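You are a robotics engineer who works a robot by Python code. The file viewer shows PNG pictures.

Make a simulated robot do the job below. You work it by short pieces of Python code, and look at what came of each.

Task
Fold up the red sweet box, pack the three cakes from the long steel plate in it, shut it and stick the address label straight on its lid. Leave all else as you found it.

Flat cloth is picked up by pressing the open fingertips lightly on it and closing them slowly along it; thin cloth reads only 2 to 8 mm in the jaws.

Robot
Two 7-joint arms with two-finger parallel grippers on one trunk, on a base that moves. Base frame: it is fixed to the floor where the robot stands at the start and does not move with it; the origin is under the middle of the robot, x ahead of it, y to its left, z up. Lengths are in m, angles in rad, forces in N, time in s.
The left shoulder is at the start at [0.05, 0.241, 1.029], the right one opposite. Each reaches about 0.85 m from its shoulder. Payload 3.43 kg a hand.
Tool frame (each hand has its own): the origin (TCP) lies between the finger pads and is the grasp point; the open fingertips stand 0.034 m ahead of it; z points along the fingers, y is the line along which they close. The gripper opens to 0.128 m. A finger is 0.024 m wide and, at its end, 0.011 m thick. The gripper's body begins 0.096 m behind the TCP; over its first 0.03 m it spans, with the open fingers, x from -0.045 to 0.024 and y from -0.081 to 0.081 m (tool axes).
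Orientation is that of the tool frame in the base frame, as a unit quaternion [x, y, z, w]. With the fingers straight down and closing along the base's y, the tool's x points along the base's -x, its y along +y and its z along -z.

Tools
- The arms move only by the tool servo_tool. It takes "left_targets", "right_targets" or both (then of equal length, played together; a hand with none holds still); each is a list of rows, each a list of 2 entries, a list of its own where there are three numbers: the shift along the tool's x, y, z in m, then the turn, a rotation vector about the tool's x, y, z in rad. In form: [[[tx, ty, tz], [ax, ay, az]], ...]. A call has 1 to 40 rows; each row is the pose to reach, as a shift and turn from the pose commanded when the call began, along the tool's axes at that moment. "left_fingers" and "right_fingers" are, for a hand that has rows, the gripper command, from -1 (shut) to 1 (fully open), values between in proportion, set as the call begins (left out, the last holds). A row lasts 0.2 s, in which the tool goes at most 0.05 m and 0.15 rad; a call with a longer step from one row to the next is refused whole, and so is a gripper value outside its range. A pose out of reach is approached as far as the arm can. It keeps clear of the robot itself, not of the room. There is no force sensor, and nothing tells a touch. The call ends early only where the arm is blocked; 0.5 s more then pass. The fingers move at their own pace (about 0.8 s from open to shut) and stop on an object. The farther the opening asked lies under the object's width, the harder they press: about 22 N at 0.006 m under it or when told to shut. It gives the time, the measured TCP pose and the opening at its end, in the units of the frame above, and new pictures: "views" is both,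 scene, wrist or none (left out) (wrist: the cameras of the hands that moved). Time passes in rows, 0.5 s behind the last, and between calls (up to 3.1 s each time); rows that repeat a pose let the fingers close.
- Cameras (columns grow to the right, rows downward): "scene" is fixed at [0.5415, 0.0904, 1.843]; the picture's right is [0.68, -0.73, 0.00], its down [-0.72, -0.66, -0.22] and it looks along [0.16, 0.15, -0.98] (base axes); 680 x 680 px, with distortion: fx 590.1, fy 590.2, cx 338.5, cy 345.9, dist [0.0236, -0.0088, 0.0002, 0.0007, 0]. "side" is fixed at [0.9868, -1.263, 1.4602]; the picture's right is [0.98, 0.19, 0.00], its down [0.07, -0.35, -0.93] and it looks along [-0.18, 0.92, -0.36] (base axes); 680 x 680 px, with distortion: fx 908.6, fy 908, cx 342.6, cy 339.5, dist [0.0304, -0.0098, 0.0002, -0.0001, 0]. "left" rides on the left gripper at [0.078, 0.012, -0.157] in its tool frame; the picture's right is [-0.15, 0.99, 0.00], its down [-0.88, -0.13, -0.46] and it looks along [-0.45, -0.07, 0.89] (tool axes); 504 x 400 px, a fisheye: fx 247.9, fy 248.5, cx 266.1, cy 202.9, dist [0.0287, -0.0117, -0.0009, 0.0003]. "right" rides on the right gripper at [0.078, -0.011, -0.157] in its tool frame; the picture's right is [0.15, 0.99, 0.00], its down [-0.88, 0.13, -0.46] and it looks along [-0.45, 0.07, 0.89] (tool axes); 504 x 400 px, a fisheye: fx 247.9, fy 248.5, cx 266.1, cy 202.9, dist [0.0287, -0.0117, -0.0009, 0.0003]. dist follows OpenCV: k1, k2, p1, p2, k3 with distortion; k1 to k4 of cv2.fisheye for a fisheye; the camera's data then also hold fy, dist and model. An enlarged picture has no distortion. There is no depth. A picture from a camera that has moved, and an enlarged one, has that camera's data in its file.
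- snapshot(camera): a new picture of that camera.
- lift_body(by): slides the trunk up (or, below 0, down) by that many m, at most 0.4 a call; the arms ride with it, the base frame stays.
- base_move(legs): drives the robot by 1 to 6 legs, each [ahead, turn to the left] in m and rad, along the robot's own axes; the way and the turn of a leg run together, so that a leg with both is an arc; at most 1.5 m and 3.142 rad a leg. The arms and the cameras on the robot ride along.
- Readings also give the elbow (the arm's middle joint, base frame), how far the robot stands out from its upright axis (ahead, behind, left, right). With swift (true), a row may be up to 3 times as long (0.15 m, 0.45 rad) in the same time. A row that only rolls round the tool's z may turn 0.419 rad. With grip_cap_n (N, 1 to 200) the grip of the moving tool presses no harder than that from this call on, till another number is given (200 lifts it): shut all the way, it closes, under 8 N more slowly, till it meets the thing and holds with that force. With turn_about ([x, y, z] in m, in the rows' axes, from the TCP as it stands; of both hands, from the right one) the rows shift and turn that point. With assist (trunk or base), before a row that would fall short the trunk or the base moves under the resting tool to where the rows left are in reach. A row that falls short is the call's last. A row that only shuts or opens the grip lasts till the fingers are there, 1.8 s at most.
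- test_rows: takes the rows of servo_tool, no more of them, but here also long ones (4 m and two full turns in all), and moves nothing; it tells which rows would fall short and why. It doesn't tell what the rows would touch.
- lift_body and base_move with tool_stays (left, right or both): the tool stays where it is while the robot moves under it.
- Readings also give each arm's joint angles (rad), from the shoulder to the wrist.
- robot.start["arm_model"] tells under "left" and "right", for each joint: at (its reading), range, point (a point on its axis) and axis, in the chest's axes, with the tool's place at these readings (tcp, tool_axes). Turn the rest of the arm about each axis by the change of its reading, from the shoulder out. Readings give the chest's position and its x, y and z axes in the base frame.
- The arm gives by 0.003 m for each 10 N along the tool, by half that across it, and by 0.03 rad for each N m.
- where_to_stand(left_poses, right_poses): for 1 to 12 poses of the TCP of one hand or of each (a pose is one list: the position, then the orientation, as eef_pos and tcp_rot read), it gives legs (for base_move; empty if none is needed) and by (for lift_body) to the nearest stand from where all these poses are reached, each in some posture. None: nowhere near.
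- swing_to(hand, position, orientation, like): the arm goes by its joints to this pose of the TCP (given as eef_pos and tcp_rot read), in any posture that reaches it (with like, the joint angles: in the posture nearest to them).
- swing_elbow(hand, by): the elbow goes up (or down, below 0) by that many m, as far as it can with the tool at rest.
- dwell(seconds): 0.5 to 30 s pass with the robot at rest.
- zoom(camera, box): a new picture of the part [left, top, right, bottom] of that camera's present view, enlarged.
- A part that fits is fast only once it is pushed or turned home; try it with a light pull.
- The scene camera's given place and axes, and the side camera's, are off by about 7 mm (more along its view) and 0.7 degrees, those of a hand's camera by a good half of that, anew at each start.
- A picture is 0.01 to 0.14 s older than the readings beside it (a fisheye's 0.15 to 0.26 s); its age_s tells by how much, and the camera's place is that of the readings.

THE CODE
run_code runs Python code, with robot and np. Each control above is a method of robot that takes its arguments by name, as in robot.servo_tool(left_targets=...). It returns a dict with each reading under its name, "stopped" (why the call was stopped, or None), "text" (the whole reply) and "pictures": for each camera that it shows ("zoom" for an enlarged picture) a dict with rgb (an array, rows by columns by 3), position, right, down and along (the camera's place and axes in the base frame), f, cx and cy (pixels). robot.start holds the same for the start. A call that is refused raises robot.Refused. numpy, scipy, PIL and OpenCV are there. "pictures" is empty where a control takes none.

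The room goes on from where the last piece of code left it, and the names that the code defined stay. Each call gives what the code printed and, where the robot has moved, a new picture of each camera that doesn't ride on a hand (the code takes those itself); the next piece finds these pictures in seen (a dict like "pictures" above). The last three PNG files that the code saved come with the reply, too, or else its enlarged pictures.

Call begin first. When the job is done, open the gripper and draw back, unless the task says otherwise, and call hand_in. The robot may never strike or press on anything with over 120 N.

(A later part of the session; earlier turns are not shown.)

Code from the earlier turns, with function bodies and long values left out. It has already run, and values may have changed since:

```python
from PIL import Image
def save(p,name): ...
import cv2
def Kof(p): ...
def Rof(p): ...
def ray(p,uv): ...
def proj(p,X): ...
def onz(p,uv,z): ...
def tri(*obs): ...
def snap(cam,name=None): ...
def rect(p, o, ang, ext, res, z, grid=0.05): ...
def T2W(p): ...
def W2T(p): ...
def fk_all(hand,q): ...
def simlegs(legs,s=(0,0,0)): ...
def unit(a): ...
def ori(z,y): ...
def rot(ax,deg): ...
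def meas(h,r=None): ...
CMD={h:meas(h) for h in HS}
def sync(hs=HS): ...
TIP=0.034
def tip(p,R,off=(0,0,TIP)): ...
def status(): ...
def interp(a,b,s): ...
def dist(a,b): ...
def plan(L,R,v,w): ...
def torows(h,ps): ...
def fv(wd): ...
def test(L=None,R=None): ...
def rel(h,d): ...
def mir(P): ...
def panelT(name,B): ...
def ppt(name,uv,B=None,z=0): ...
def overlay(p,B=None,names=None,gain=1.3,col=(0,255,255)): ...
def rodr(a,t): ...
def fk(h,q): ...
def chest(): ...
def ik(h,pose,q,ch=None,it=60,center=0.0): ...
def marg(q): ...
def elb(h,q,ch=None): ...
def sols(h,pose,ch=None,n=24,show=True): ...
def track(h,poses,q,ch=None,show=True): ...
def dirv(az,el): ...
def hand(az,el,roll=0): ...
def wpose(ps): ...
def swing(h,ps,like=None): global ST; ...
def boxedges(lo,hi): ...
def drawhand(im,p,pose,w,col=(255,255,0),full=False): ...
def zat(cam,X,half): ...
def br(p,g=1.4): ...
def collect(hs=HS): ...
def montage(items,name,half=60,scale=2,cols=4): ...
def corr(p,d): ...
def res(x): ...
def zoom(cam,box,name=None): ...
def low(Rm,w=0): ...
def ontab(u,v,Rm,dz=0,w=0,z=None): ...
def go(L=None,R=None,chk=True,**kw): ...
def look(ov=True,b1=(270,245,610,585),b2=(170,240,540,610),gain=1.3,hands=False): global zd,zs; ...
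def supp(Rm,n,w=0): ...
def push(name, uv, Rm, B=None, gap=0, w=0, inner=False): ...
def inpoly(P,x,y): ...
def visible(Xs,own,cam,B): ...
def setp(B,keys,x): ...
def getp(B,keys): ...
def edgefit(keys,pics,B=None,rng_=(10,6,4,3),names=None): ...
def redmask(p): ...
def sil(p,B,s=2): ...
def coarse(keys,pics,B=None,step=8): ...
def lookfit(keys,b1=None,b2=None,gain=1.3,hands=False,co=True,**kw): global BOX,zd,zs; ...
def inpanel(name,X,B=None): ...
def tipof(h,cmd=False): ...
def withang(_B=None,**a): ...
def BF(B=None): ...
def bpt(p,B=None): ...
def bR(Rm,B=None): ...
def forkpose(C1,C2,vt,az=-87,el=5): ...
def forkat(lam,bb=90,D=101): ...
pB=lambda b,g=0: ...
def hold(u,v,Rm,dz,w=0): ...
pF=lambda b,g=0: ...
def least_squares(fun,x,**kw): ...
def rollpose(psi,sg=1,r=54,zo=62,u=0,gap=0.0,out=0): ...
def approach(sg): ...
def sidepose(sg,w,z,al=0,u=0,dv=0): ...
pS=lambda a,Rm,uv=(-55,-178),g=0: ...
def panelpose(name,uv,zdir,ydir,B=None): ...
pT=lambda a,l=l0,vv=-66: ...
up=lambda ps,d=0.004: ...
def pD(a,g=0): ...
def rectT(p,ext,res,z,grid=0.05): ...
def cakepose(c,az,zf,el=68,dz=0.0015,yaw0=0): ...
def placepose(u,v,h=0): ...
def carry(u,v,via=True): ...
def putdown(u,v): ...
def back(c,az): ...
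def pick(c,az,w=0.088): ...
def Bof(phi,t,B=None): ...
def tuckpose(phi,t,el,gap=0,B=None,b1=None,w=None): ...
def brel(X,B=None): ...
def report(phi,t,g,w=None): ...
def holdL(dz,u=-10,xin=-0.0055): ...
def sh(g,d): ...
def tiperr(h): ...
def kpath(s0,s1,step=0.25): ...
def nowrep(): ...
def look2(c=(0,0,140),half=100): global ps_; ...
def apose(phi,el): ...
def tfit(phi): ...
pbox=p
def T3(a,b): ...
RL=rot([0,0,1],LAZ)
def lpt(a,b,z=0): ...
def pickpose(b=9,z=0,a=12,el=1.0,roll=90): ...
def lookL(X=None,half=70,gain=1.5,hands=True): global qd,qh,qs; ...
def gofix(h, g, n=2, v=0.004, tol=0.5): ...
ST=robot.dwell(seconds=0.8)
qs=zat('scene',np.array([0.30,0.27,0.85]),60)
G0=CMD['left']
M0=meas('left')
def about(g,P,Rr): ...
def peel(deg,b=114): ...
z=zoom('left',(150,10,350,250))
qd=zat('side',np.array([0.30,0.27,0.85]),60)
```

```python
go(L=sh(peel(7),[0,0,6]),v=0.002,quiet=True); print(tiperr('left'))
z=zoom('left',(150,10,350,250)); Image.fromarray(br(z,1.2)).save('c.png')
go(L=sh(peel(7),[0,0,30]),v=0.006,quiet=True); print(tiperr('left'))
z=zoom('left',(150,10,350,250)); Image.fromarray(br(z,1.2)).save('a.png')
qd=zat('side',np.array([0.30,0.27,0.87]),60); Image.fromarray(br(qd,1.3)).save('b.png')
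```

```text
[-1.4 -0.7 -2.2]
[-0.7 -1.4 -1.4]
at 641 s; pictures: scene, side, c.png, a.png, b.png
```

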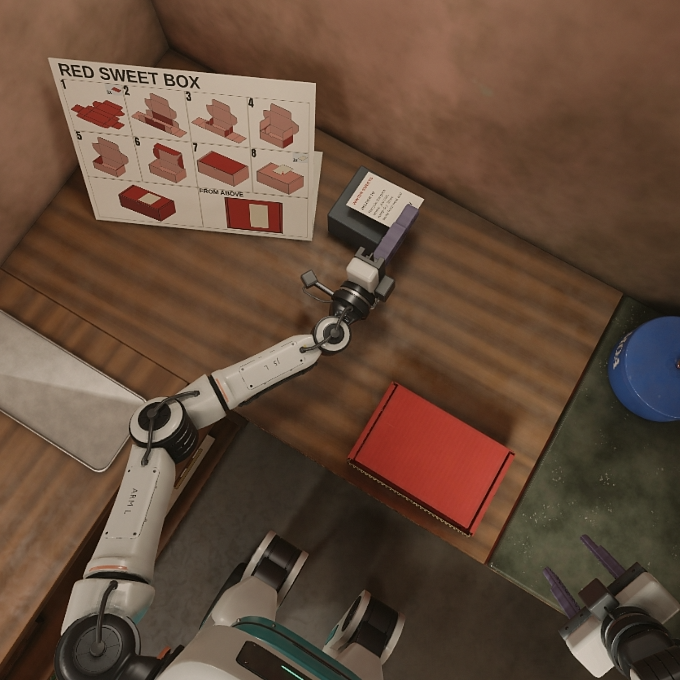

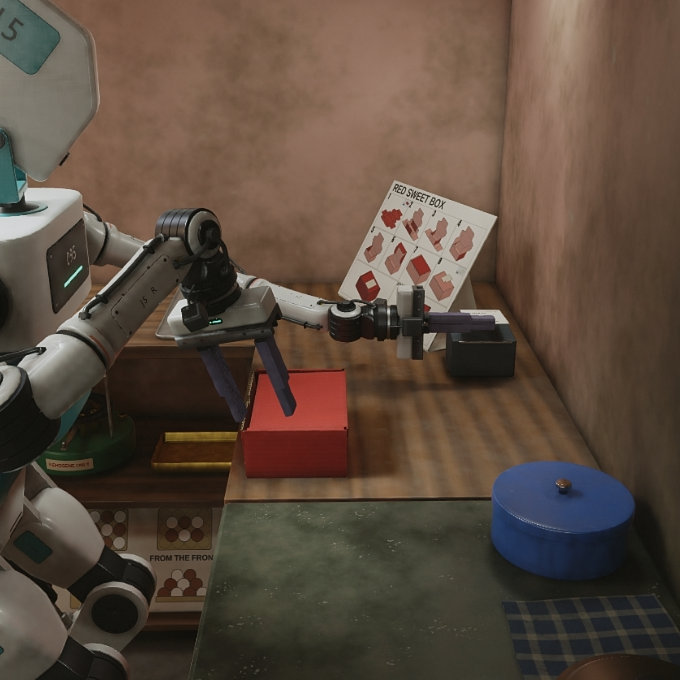

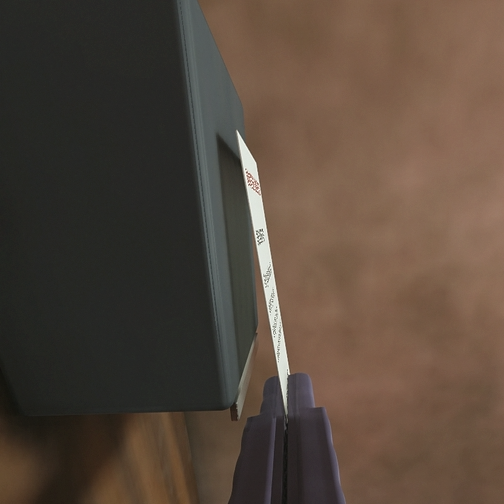

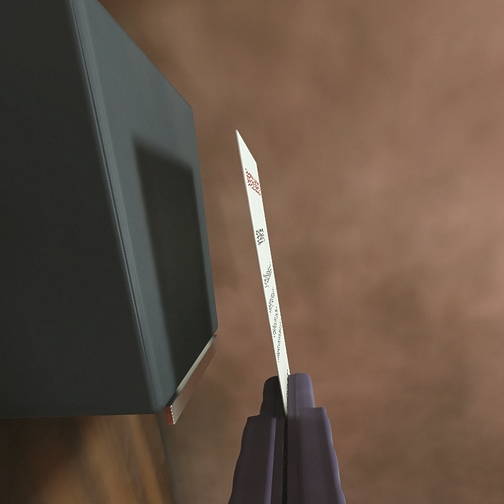

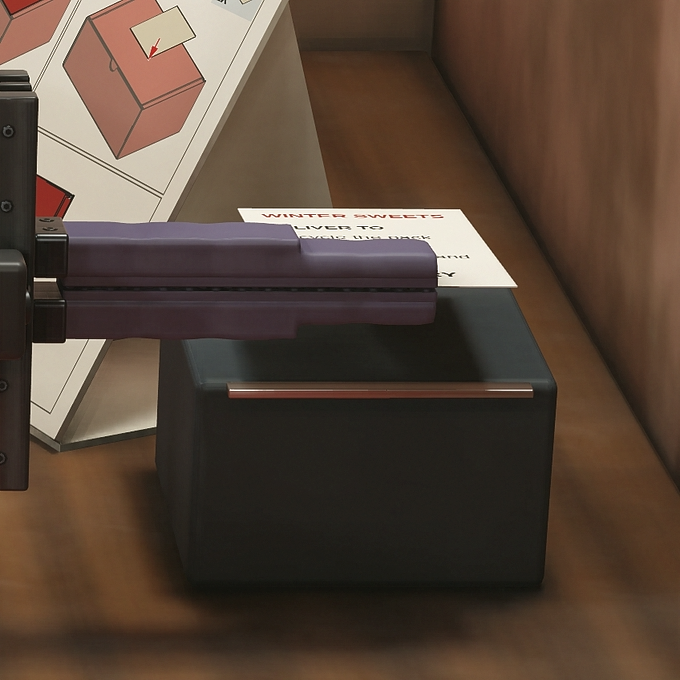

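```python
LCOR=np.array([[0.2760,0.3565,0.8552],[0.3520,0.3554,0.8552],[0.3499,0.2414,0.8552],[0.2737,0.2424,0.8552]])
# label frame: x along the long axis (toward WINTER SWEETS), y to its left, z up
cL=LCOR.mean(0); xl=(LCOR[0]+LCOR[1]-LCOR[2]-LCOR[3]); xl/=np.linalg.norm(xl); RLAB=np.c_[xl,np.cross([0,0,1],xl),[0,0,1]]
INH={'left':(M0[1].T@(cL-M0[0]),M0[1].T@RLAB)}
print(INH['left'][0]*1000,INH['left'][1].round(3))
def handfor(h,c,Rl):
    Rm=Rl@INH[h][1].T; return (np.array(c)-Rm@INH[h][0],Rm)
def labelnow(h):
    p,Rm=meas(h); return p+Rm@INH[h][0],Rm@INH[h][1]
HC=np.array([-0.02,-0.005,0.955])
gl=handfor('left',HC,np.eye(3)); print(gl[0],gl[1].round(3))
mid=handfor('left',[0.20,0.16,0.975],rot([0,0,1],50))
track('left',[CMD['left'],sh(peel(3),[-10,-20,90]),mid,gl],np.array(ST['left_joint angles']))
for roll in (-90,90):
    print('roll',roll)
    gr=tip(HC+np.array([0.052,-0.038+0.022,0]),hand(90,0,roll))
    grp=about(sh(gr,[0,0,-72]),HC+np.array([0.052,0,-0.072]),rot([0,1,0],-11))
    track('right',[CMD['right'],sh(gr,[0,-130,0]),gr,grp],np.array(ST['right_joint angles']))
```

```text
[49.5433 -0.5712 21.8043] [[ 1.    -0.     0.005]
 [-0.005 -0.005  1.   ]
 [-0.    -1.    -0.005]]
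[-0.0695  0.0168  0.9554] [[ 1.    -0.005 -0.   ]
 [-0.    -0.005 -1.   ]
 [ 0.005  1.    -0.005]]
[ 1.04  0.48 -1.17  1.07 -0.65 -0.51  0.33] True marg 0.88 elbow [-0.21  0.39  0.94]
[ 1.14  0.52 -1.22  1.23 -0.41 -0.62  0.07] True marg 0.92 elbow [-0.21  0.4   0.97]
[ 1.11  0.84 -1.25  1.64 -0.34 -0.06  0.03] True marg 0.87 elbow [-0.26  0.48  0.98]
[ 1.    0.83 -1.22  1.8  -0.4   0.67  0.01] True marg 0.71 elbow [-0.27  0.48  0.96]
roll -90
[ 1.5   1.09 -1.07  2.07  1.6  -1.66 -0.33] True marg 0.34 elbow [-0.3  -0.49  1.08]
[ 0.76  0.5  -0.11  1.07  2.06 -1.72 -2.87] True marg 0.13 elbow [-0.26 -0.37  0.89]
[ 0.69  0.25 -0.11  1.29  1.84 -1.54 -2.75] True marg 0.25 elbow [-0.25 -0.3   0.86]
[ 0.63  0.09  0.11  1.15  1.61 -1.7  -2.98] False marg 0.02 elbow [-0.26 -0.25  0.84]
roll 90
[ 1.5   1.09 -1.07  2.07  1.6  -1.66 -0.33] True marg 0.34 elbow [-0.3  -0.49  1.08]
[ 0.82  0.68 -0.46  1.07  2.37 -1.57  0.16] True marg 0.44 elbow [-0.27 -0.41  0.92]
[ 0.73  0.4  -0.32  1.29  2.05 -1.39  0.34] True marg 0.61 elbow [-0.25 -0.33  0.87]
[ 0.65  0.33 -0.28  1.15  1.98 -1.46 -0.03] True marg 0.54 elbow [-0.27 -0.32  0.85]
at 641 s; pictures: none, as the robot has not moved
```

```python
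ST=robot.lift_body(by=0.08); sync()
go(L=[handfor('left',[0.20,0.16,0.975],rot([0,0,1],50)),gl],v=0.02,w=0.08,quiet=True)
gofix('left',gl)
gr=tip(HC+np.array([0.050,-0.038+0.022,0]),hand(90,0,90))
go(R=[sh(gr,[0,-130,0])],rw=0.024,v=0.02,quiet=True)
gofix('right',sh(gr,[0,-40,0]),v=0.012); status()
def labcorners(c,Rl): return c+np.array([[57,38,0],[57,-38,0],[-57,-38,0],[-57,38,0]])/1000@Rl.T
def drawlab(im,p,c,Rl,col=(0,255,0)):
    cv2.polylines(im,[np.round(proj(p,T2W(labcorners(c,Rl)))*8).astype(np.int32)],True,col,1,cv2.LINE_AA,3)
def lookH(h,X,half=70):
    global qs,qd
    qs=zat('scene',X,half); qd=zat('side',X,half)
    for p,n in ((qs,'a.png'),(qd,'b.png')):
        im=br(p,1.15).copy()
        if h: drawlab(im,p,*labelnow(h))
        Image.fromarray(im).save(n)
lookH('left',HC,70)
z=zoom('right',(170,90,360,241)); Image.fromarray(br(z,1.1)).save('c.png')
```

```text
left off [ 0.5 -0.7  0.7] rerr [ 0.1 -0.5 -0.3]
right off [-0.   0.7 -1.2] rerr [0.1 0.2 0.1]
left tip [-69.1 -18.1 955.9] err [-1.7 -0.1  0.4] rerr [ 0.1 -0.5 -0.3] w 0.0 q [ 0.55  0.61 -0.77  1.66 -0.86  0.92  0.12]
right tip [ 29.9 -60.3 953.7] err [-0.4  0.5 -1.4] rerr [0.1 0.2 0.1] w 0.024 q [ 0.77  0.59 -0.7   1.09  2.43 -1.35 -0.03]
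chest [-0.5096  0.0203  1.1568] t 656.0
at 656 s; pictures: scene, side, a.png, b.png, c.png
```

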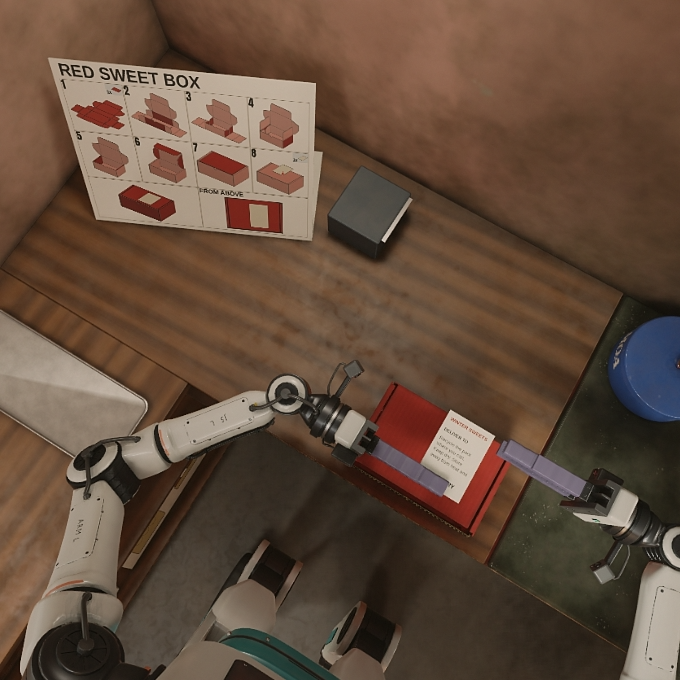

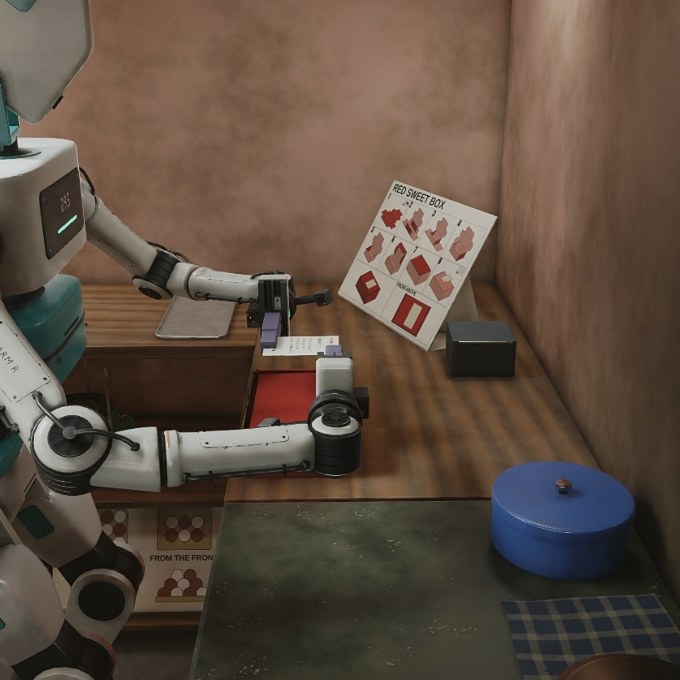

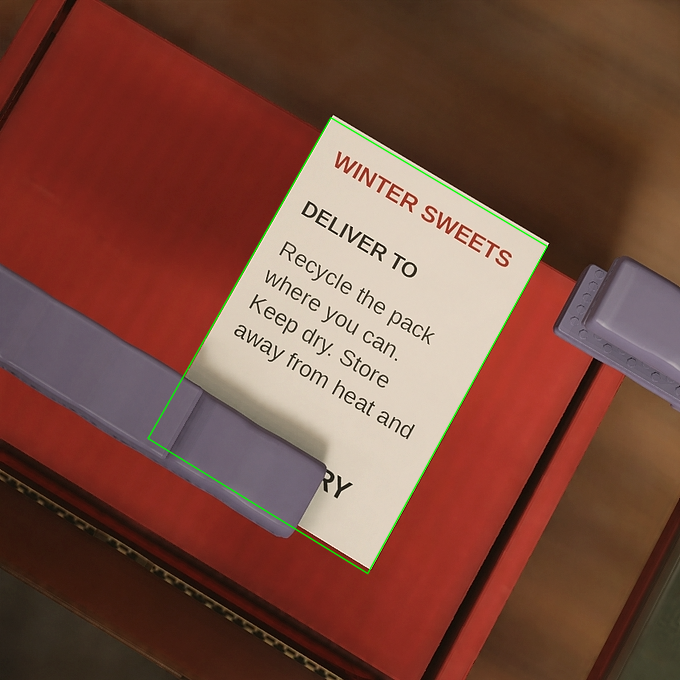

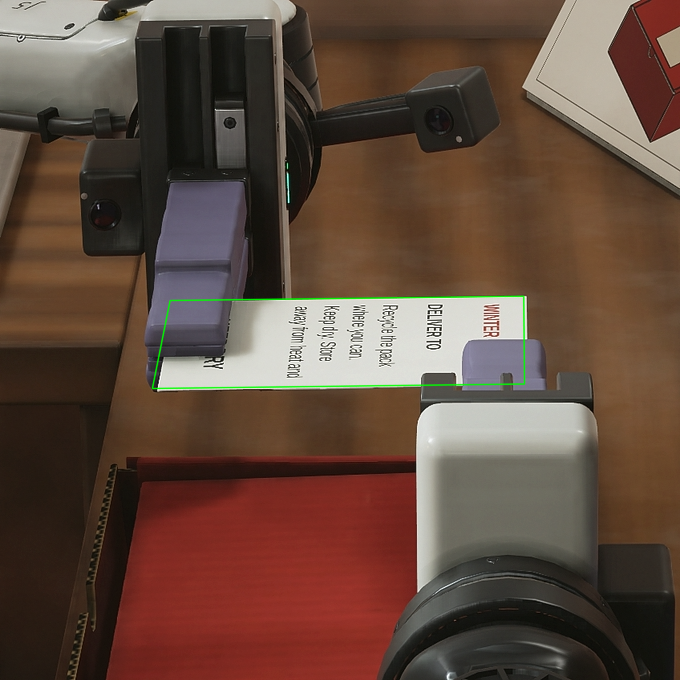

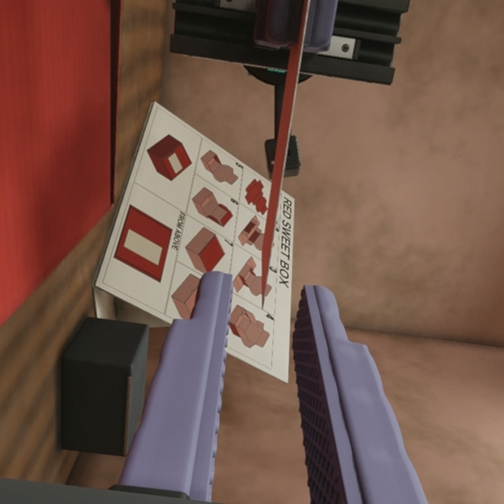

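```python
c,Rl=labelnow('left')
gr=tip(c+Rl@np.array([0.0515,-0.038+0.022,-0.0003]),Rl@hand(90,0,90))
gofix('right',sh(gr,[0,-30,0]),v=0.005)
gofix('right',gr,v=0.006,n=3)
go(R=[CMD['right']]*4,rw=0.007,quiet=True); ST=robot.dwell(seconds=0.6)
c,Rl=labelnow('left'); p,Rm=meas('right'); print('label centre in R tool',(Rm.T@(c-p)*1000).round(1),(Rm.T@Rl).round(3))
lookH('left',HC,70)
z=zoom('right',(215,135,310,211)); Image.fromarray(br(z,1.1)).save('c.png')
```

```text
right off [-1.5 -0.5  0. ] rerr [ 0.4  0.2 -0.1]
right off [ 0.  -0.4 -0.2] rerr [ 0.2  0.2 -0.2]
label centre in R tool [51.8  0.3 50.3] [[-1.     0.005  0.002]
 [ 0.002 -0.004  1.   ]
 [ 0.005  1.     0.004]]
at 661 s; pictures: scene, side, a.png, b.png, c.png
```

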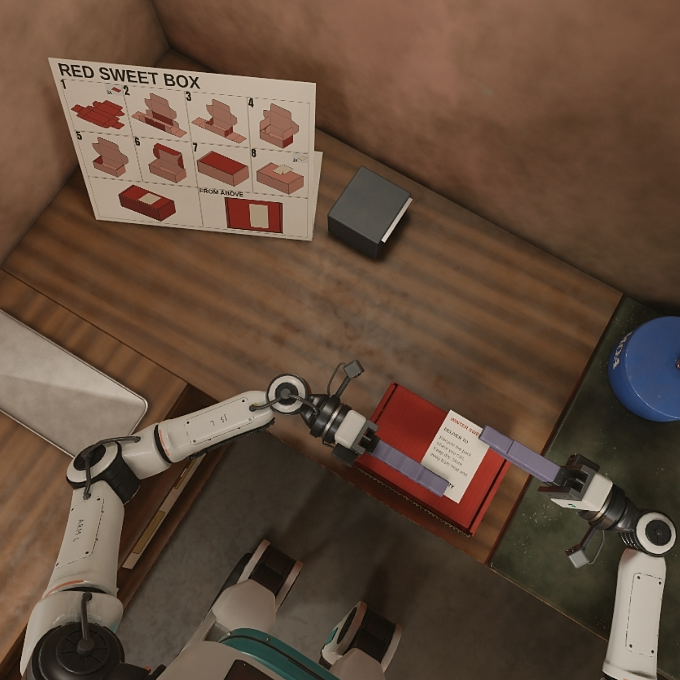

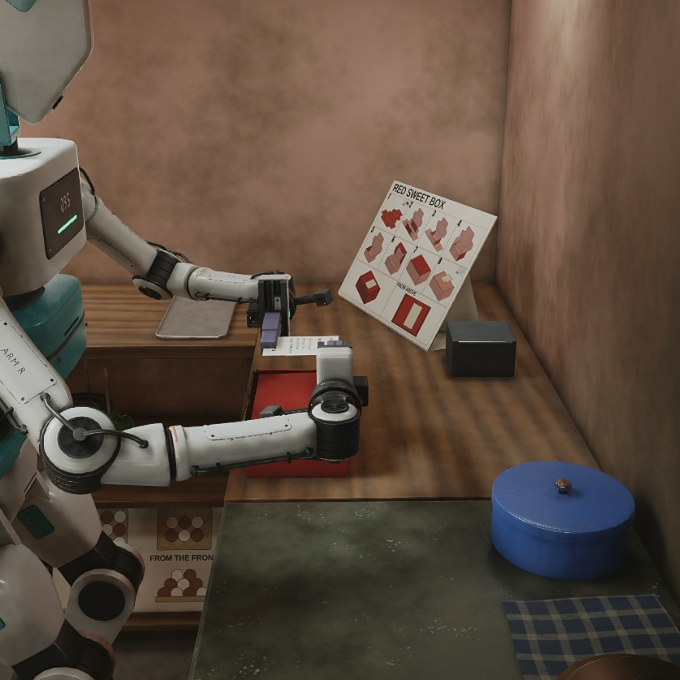

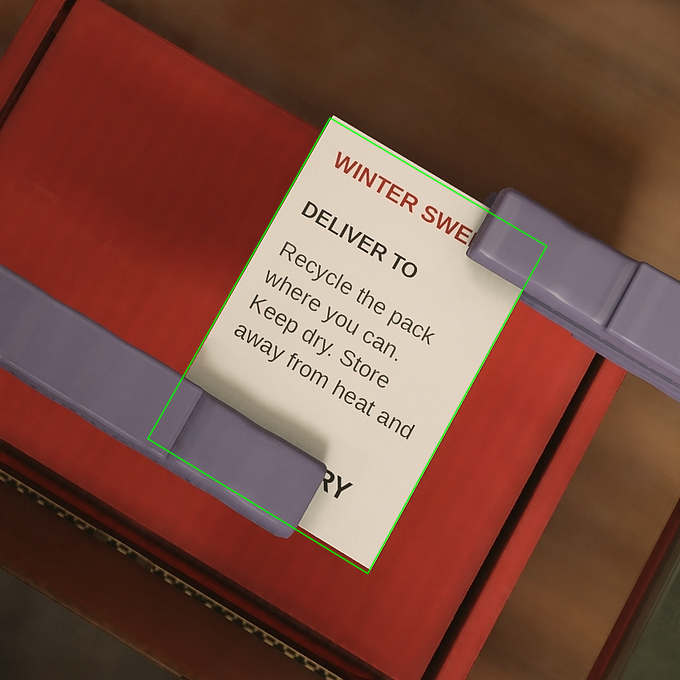

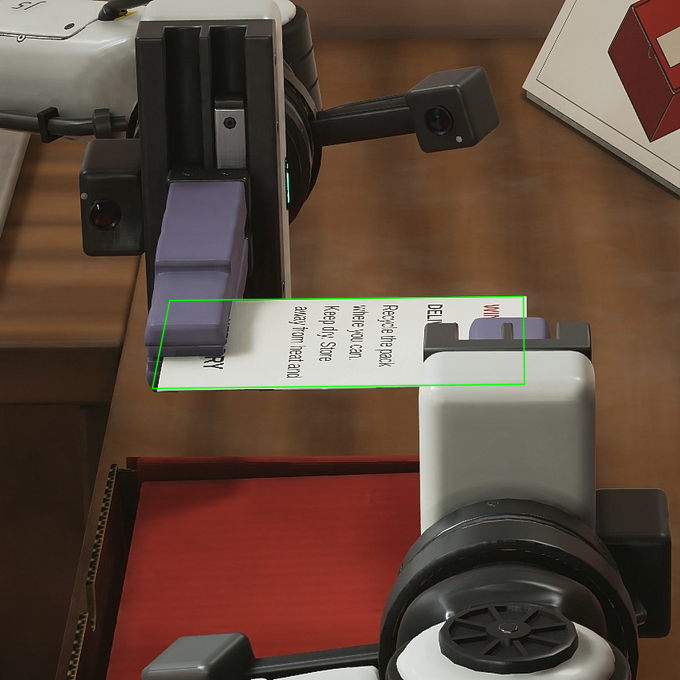

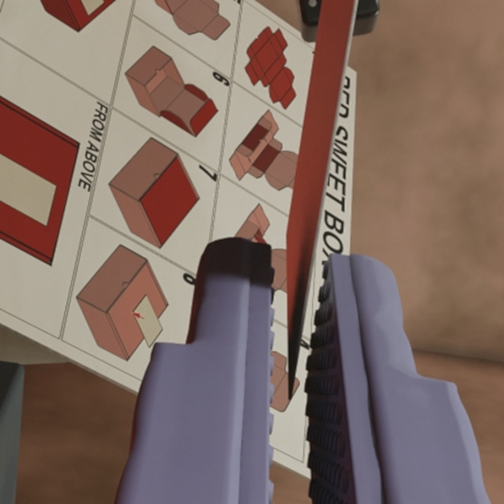

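```python
go(R=[CMD['right']]*4,rw=0.0,quiet=True); ST=robot.dwell(seconds=1.0); print(ST['right_grip_width'],tiperr('right'),tiperr('left'))
c,Rl=labelnow('left'); c=c+np.array([0.0007,0,0]); p,Rm=meas('right'); t_=Rm.T@(c-p); t_[1]=0.0002
Rr=Rm.T@Rl; yaw=np.arctan2(Rr[2,0],-Rr[0,0]); print(np.degrees(yaw))
Rr=np.c_[[-np.cos(yaw),0,np.sin(yaw)],[np.sin(yaw),0,np.cos(yaw)],[0,1,0]]
INH['right']=(t_,Rr); print(t_,np.linalg.det(Rr))
go(L=[CMD['left']]*4,lw=0.014,quiet=True); ST=robot.dwell(seconds=0.8)
z=zoom('right',(170,30,360,230)); Image.fromarray(br(z,1.1)).save('c.png')
lookH('right',HC,70)
```

```text
0.0001 [-0.7 -1.2  0.8] [-1.8 -0.   0.3]
0.27117376140338256
[0.0511 0.0002 0.0503] 0.9999999999999999
at 666 s; pictures: scene, side, c.png, a.png, b.png
```

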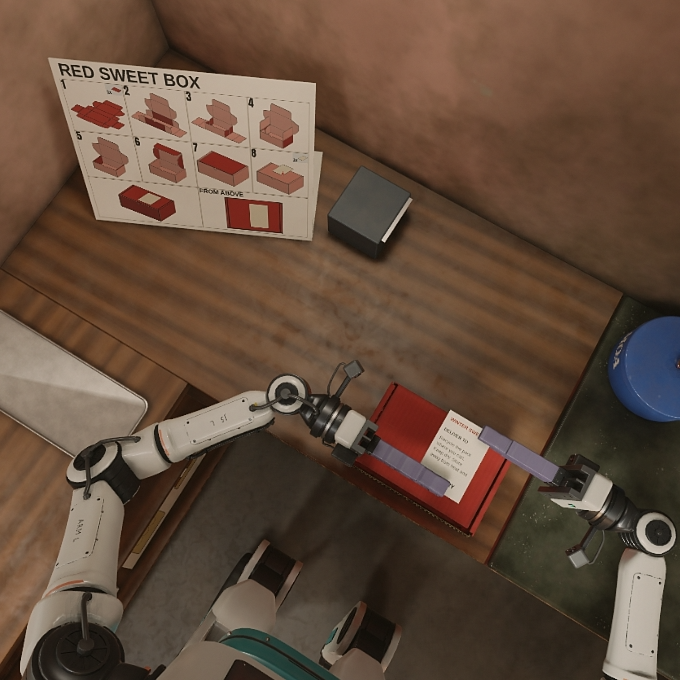

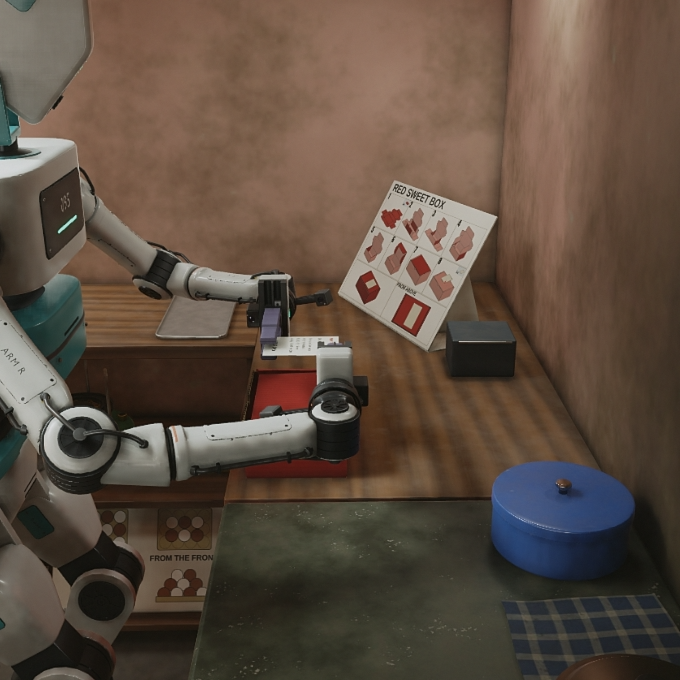

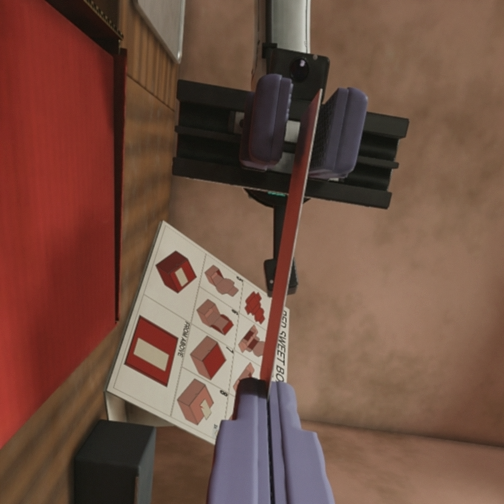

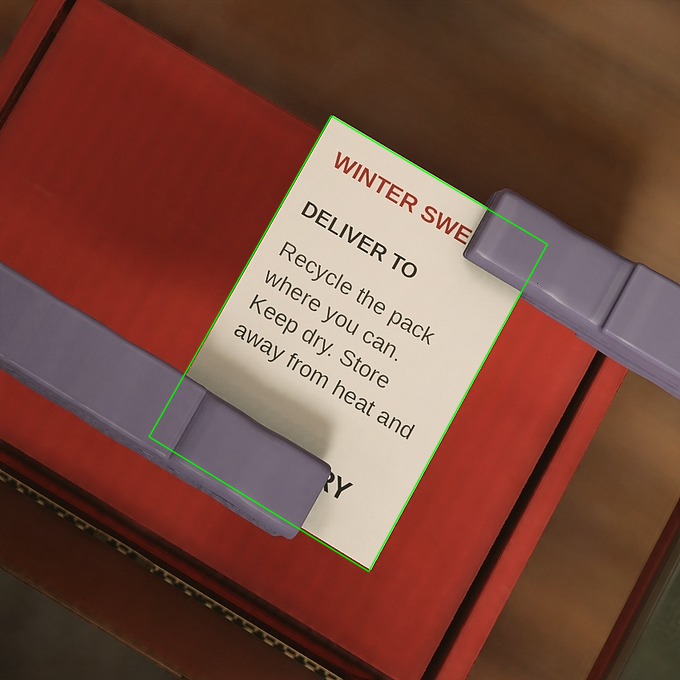

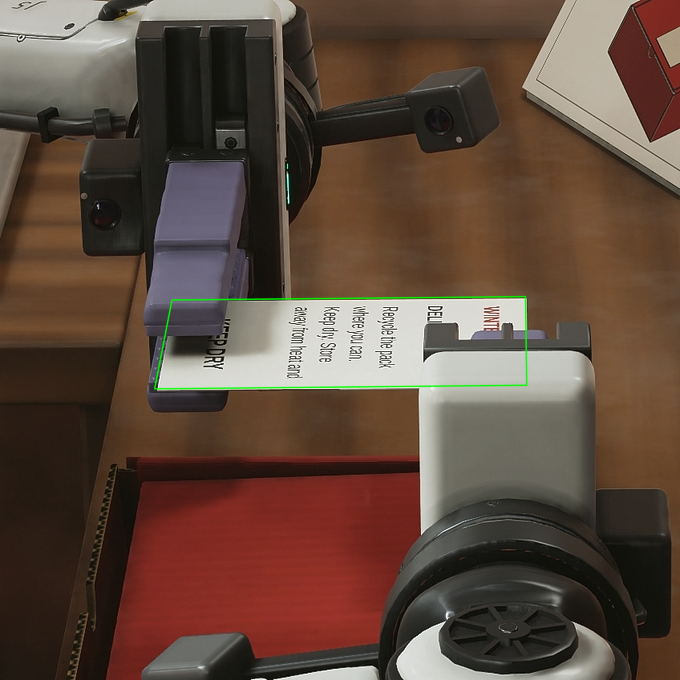

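```python
g=CMD['left']
go(L=sh(g,[-35,0,0]),v=0.008,quiet=True)
go(L=[sh(g,[-35,110,0]),tip([-0.07,0.20,0.97],hand(-90,35,60))],v=0.02)
pc=zoom('scene',(212,175,292,255)); Image.fromarray(br(pc,1.3)).save('a.png')
pd=zoom('side',(375,275,455,355)); Image.fromarray(br(pd,1.2)).save('b.png')
pe=zoom('scene',(108,162,188,242)); Image.fromarray(br(pe,1.3)).save('c.png')
```

```text
left tip [-71.3 201.2 970.8] err [-1.2  1.3  0.9] rerr [ 0.3  0.1 -0. ] w 0.014 q [ 0.87  1.14 -0.77  1.74 -0.96  1.32  0.95]
right tip [ 32.  -22.8 955.8] err [-0.8 -1.2  0.7] rerr [ 0.2  0.2 -0.2] w 0.0001 q [ 0.76  0.53 -0.7   1.14  2.39 -1.26 -0.01]
chest [-0.5097  0.0203  1.1568] t 670.3
at 670 s; pictures: scene, side, a.png, b.png, c.png
```

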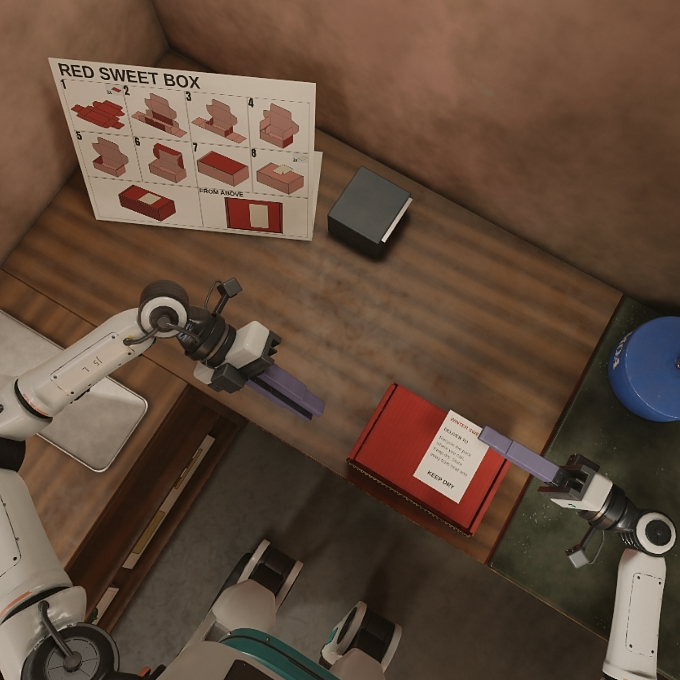

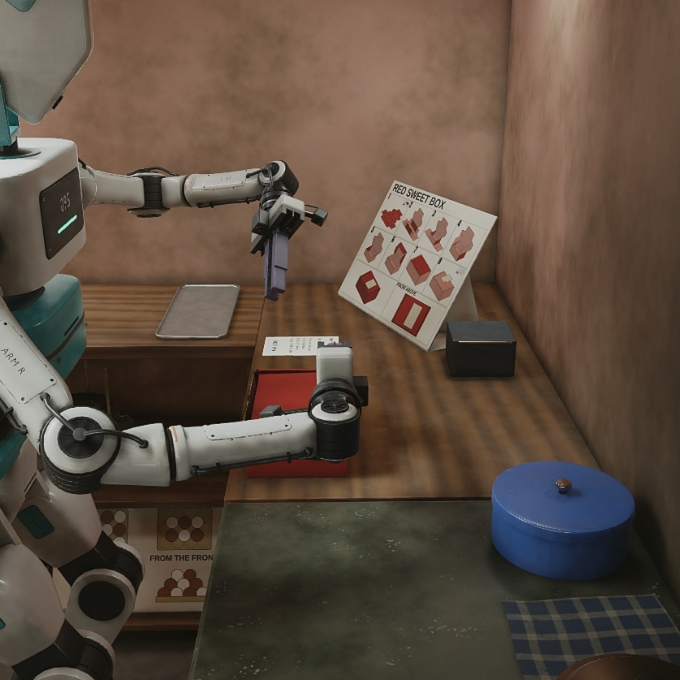

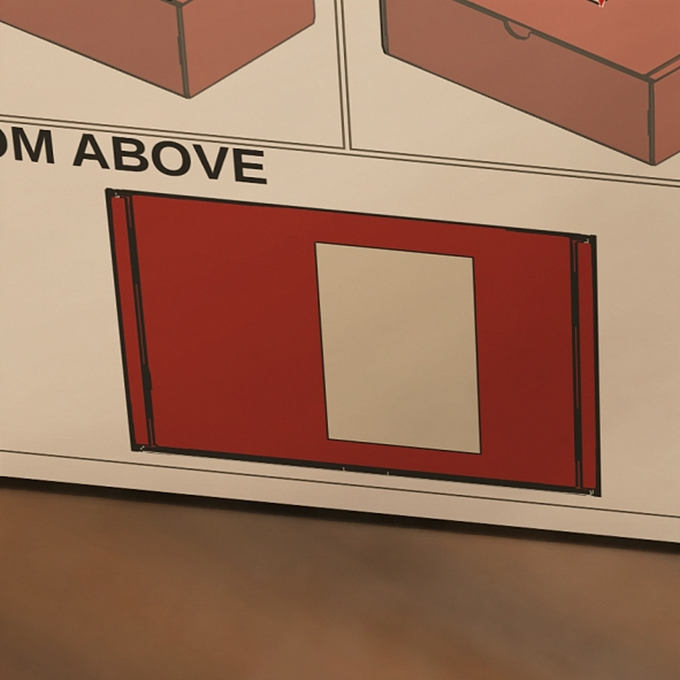

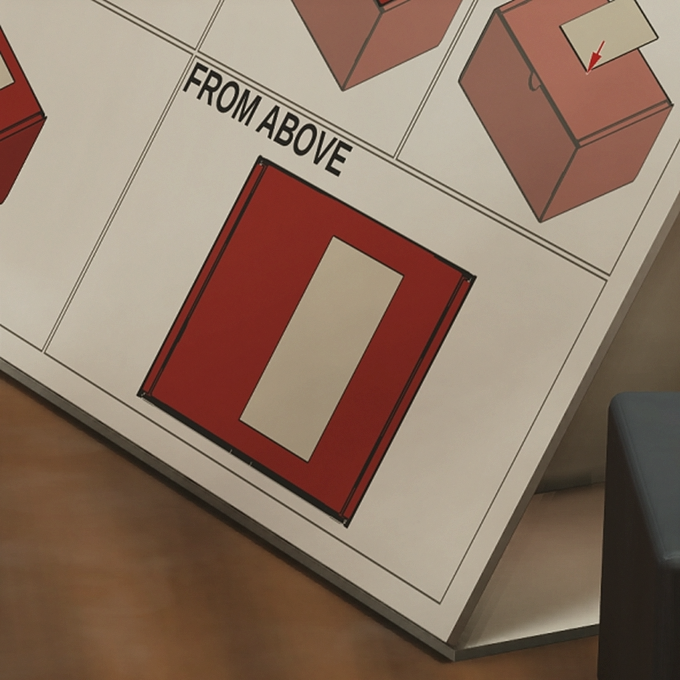

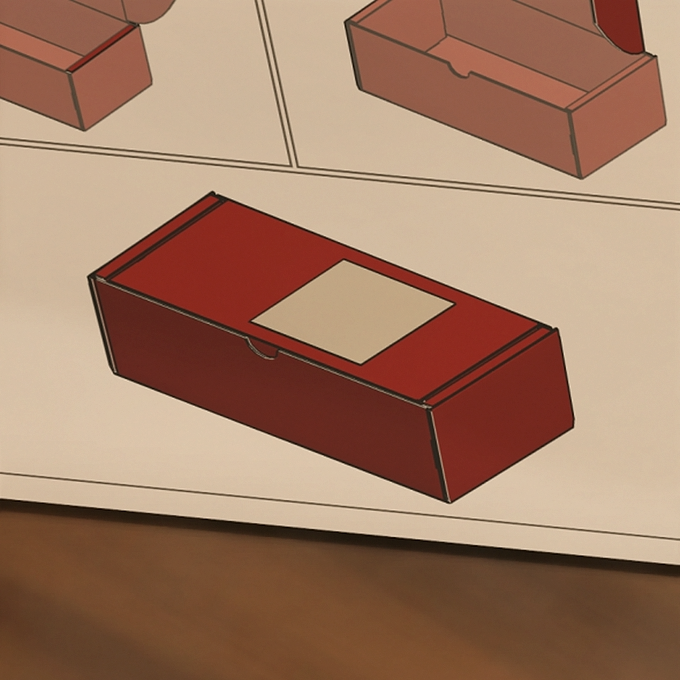

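```python
dst=np.float32([[75.4,116.7],[75.4,-116.7],[-75.4,-116.7],[-75.4,116.7]])
for bx,lb in (([(106.5,189),(595.5,236.5),(600.5,496),(132,450)],[(315,242),(473,257.5),(481.5,453.5),(328,439)]),([(260.5,156),(476,277),(347.5,526.5),(137.5,394)],[(333,235.5),(404.5,275.5),(308.5,462),(239,420.5)])):
    Hm=cv2.getPerspectiveTransform(np.float32(bx),dst); q=cv2.perspectiveTransform(np.float32(lb)[None],Hm)[0]; print(q.round(1).tolist(),q.mean(0))
# lid edges in the picture of the closed box
def edgeline(p,A,B_,z,n=40,rng=2.5,sign=1):
    im=cv2.GaussianBlur(p['rgb'][...,0].astype(np.float32),(0,0),0.8); A=np.array(A,float);B_=np.array(B_,float); d=(B_-A)/np.linalg.norm(B_-A); nn=np.array([-d[1],d[0]]); ss=np.arange(-rng,rng,0.05); out=[]
    for f in np.linspace(0,1,n):
        c=A+(B_-A)*f; zz=z(c) if callable(z) else z
        X=np.array([bpt([*(c+nn*s),zz]) for s in ss]); U=proj(p,T2W(X)).astype(np.float32)
        V=cv2.remap(im,U[None,:,0],U[None,:,1],cv2.INTER_LINEAR)[0]; g=sign*(V[8:]-V[:-8]); out.append(c+nn*ss[4:-4][g.argmax()])
    out=np.array(out); s_=(out-A)@d; o=(out-A)@nn; k=np.polyfit(s_,o,1); ok=abs(o-np.polyval(k,s_))<0.5; k=np.polyfit(s_[ok],o[ok],1)
    return round(np.degrees(k[0]),2),(A+d*s_.mean()+nn*np.polyval(k,s_.mean())).round(1),int(ok.sum())
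zl=lambda c: 78.5-(76-c[0])*0.028
print('left edge',edgeline(pbox,(-55,104.5),(65,104.5),zl,sign=-1)); print('right edge',edgeline(pbox,(-55,-104.5),(65,-104.5),zl,sign=1))
print('front edge',edgeline(pbox,(-67.5,-90),(-67.5,90),zl,sign=-1))
```

```text
[[57.0, 18.100000381469727], [56.900001525878906, -57.70000076293945], [-56.79999923706055, -58.099998474121094], [-57.099998474121094, 18.0]] [  0.027  -19.9367]
[[56.70000076293945, 18.700000762939453], [57.0, -58.099998474121094], [-57.0, -58.20000076293945], [-57.79999923706055, 17.5]] [ -0.2792 -19.9952]
left edge (np.float64(0.16), array([  5. , 105.2]), 40)
right edge (np.float64(0.08), array([   5. , -104.8]), 40)
front edge (np.float64(0.09), array([-67.9,  -0. ]), 40)
at 670 s; pictures: none, as the robot has not moved
```

```python
zl=lambda u: 78.5-(76-u)*0.033
UF,VC,YW=-54.5,-19.8,0.1
def labpose(al,h=0,du=0,dv=0,dyaw=0):
    Rl=bR(rot([0,0,1],YW+dyaw)@rot([0,1,0],-al)); E=bpt([UF+du,VC+dv,zl(UF)+0.4+h]); return E+Rl@np.array([0.057,0,0]),Rl
g=handfor('right',*labpose(15,6))
for yy,zz in ((-0.0105,TIP),(-0.015,TIP-0.04),(-0.0175,TIP-0.08)): print(brel(g[0]+g[1]@np.array([0.013,yy,zz])).round(1))
print('body',brel(g[0]+g[1]@np.array([0.024,-0.064,-0.096])).round(1),'cam',brel(g[0]+g[1]@np.array([0.097,-0.025,-0.157])).round(1))
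go(R=handfor('right',*labpose(15,35)),v=0.012,w=0.05,quiet=True)
gofix('right',g,v=0.006)
c,Rl=labelnow('right'); print(np.array([brel(x) for x in labcorners(c,Rl)]).round(1))
lookH('right',bpt([0,-20,85]),65)
z=zoom('right',(130,0,380,250)); Image.fromarray(br(z,1.1)).save('c.png')
```

```text
[ 40.  -36.1  94.8]
[ 41.1 -76.1  90.4]
[  41.6 -116.1   88. ]
body [  42.9 -166.1   40.2] cam [ -37.9 -226.9   58.9]
right off [ 0.2 -0.3  0.1] rerr [ 0.1  0.1 -0.2]
[[ 56.   18.1 110.3]
 [ 55.8 -57.9 110.2]
 [-54.3 -57.6  80.9]
 [-54.2  18.4  81.1]]
at 674 s; pictures: scene, side, a.png, b.png, c.png
```

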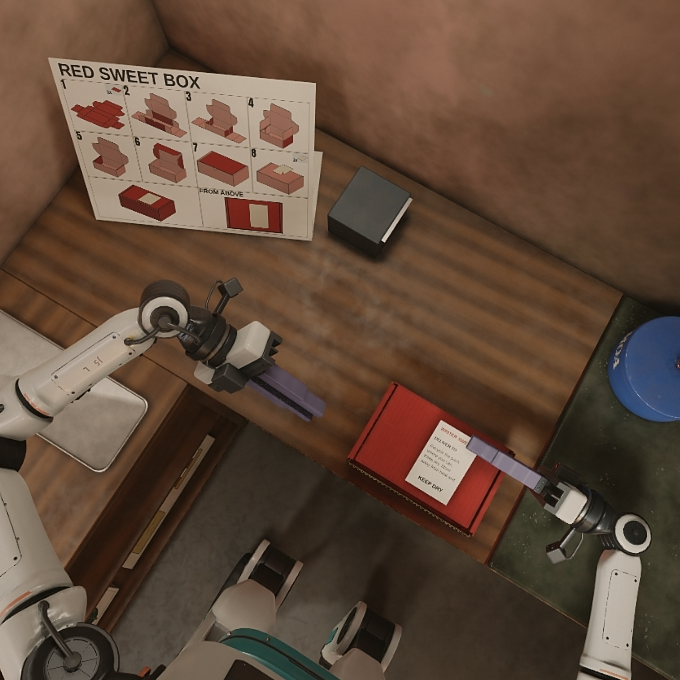

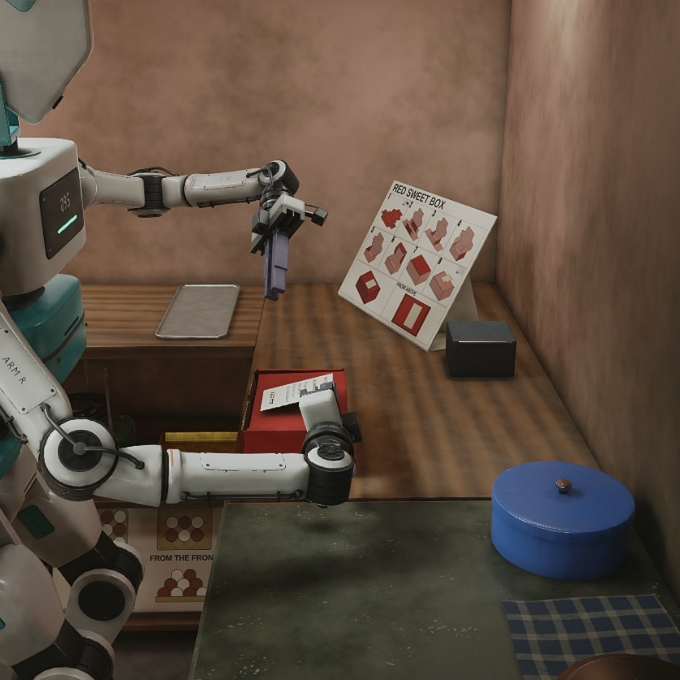

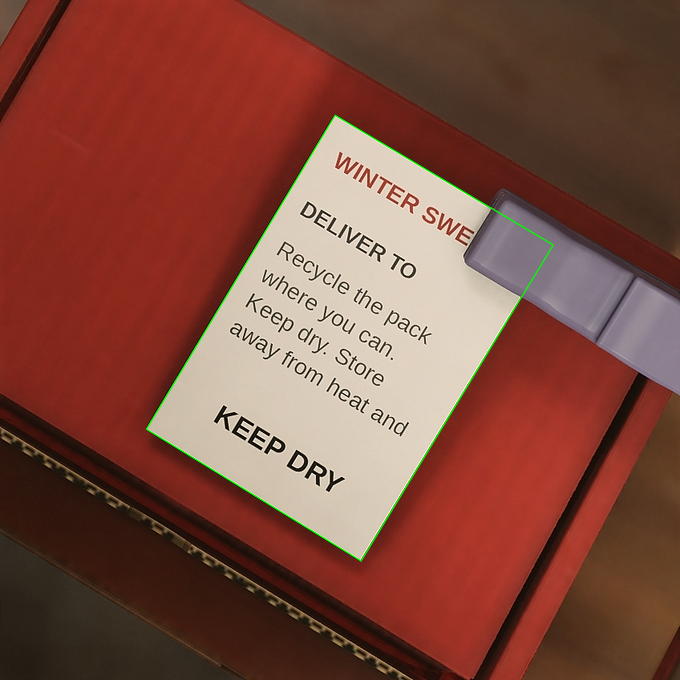

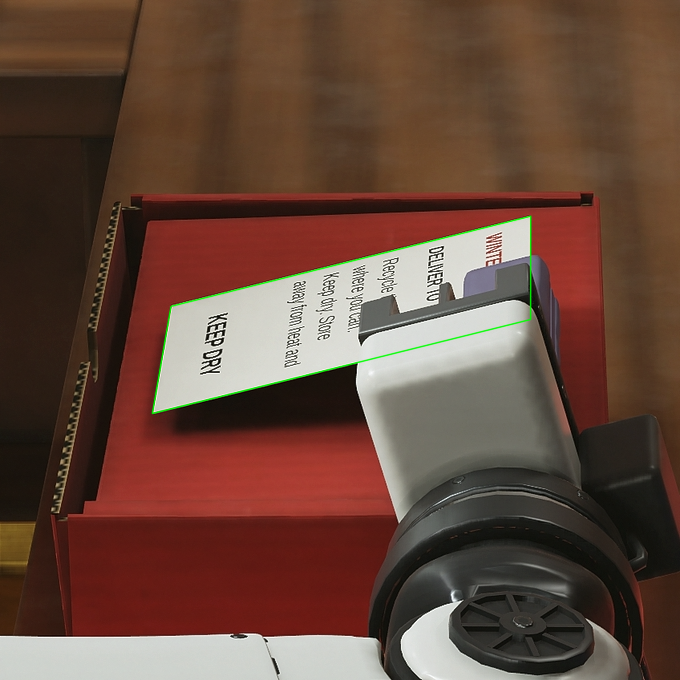

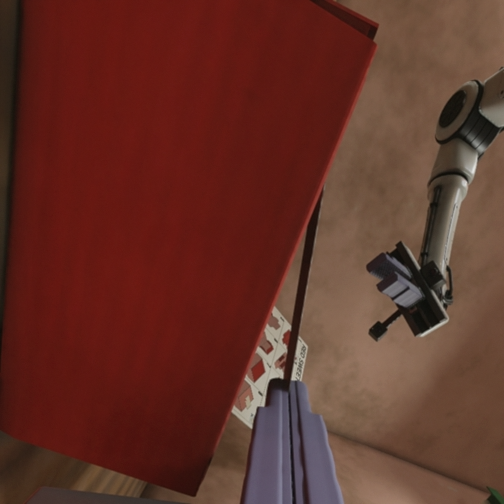

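```python
RP=bR(hand(0,62,0))
def pin(h,u=UF+5,v=VC): return tip(bpt([u,v,zl(u)+h]),RP,off=(0.012,0,TIP))
go(L=[sh(pin(70),[-20,60,0]),pin(30)],lw=0.036,v=0.02,quiet=True)
gofix('left',pin(14),v=0.006)
gofix('right',handfor('right',*labpose(15,2.0,dyaw=0.25)),v=0.002,tol=0.8)
c,Rl=labelnow('right'); print(np.array([brel(x) for x in labcorners(c,Rl)]).round(1))
lookH('right',bpt([-25,-20,85]),57)
z=zoom('left',(196,130,336,241)); Image.fromarray(br(z,1.2)).save('c.png')
```

```text
left hand would fall short: row 1, 2 (row 1: joint 4, 5, 6, 7 at its end (1 is at the shoulder); short by 0.057 m and 0.768 rad; another posture of the arm reaches the last pose; with assist the robot looks for a place from which the rows are in reach)
Traceback (most recent call last):
  File "code128", line 3, in <module>
    go(L=[sh(pin(70),[-20,60,0]),pin(30)],lw=0.036,v=0.02,quiet=True)
    ~~^^^^^^^^^^^^^^^^^^^^^^^^^^^^^^^^^^^^^^^^^^^^^^^^^^^^^^^^^^^^^^^
  File "code23", line 9, in go
    if 'every row is in reach' not in r['text']: print(r['text']); raise RuntimeError('not reachable')
                                                                   ^^^^^^^^^^^^^^^^^^^^^^^^^^^^^^^^^^^
RuntimeError: not reachable
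at 674 s; pictures: scene, side
```

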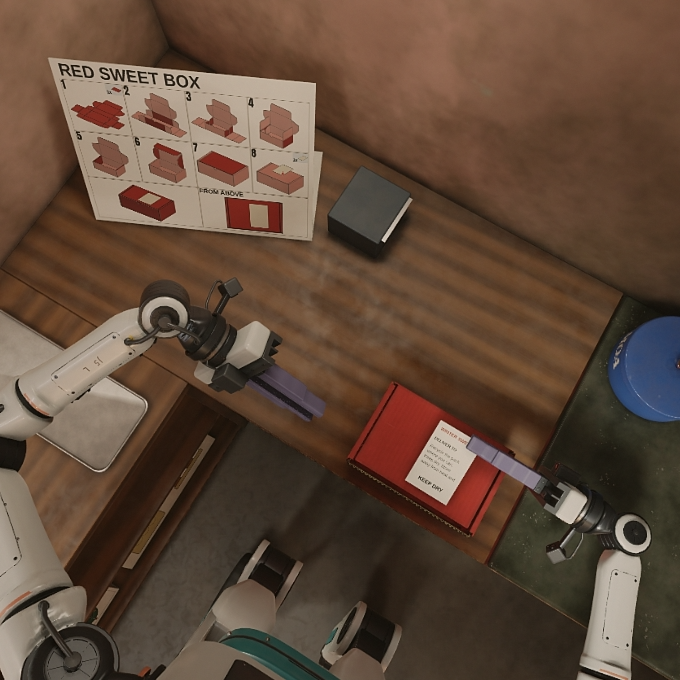

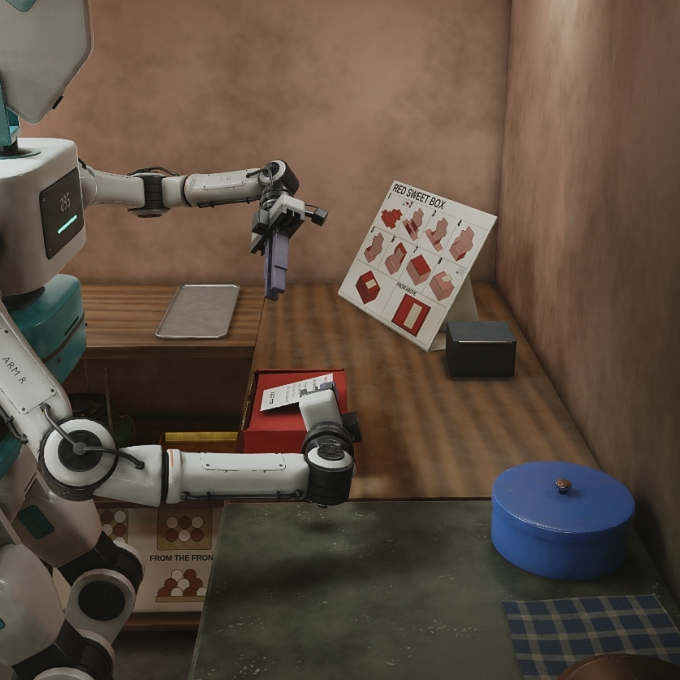

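```python
RP=bR(hand(0,62,180))
def pin(h,u=UF+5,v=VC): return tip(bpt([u,v,zl(u)+h]),RP,off=(-0.012,0,TIP))
w1=tip([-0.06,0.14,0.98],hand(-50,55,120))
track('left',[CMD['left'],w1,sh(pin(70),[0,40,0]),pin(0),pin(0,u=55)],np.array(ST['left_joint angles']))
test(L=[w1,sh(pin(70),[0,40,0]),pin(0),pin(0,u=55)])
```

```text
[ 0.88  1.14 -0.79  1.75 -0.95  1.3   0.95] True marg 0.71 elbow [-0.34  0.54  1.08]
[ 1.27  1.01 -1.06  2.23 -1.72  1.28  1.35] True marg 0.28 elbow [-0.29  0.52  1.11]
[ 1.72  0.29 -1.66  2.04 -1.94  1.56  1.77] True marg 0.45 elbow [-0.16  0.33  1.2 ]
[ 1.68  0.12 -1.84  1.92 -2.04  1.42  1.89] True marg 0.52 elbow [-0.15  0.28  1.18]
[ 1.65  0.11 -1.83  1.56 -1.99  1.28  1.56] True marg 0.51 elbow [-0.15  0.28  1.18]
every row is in reach
at 674 s; pictures: scene, side
```

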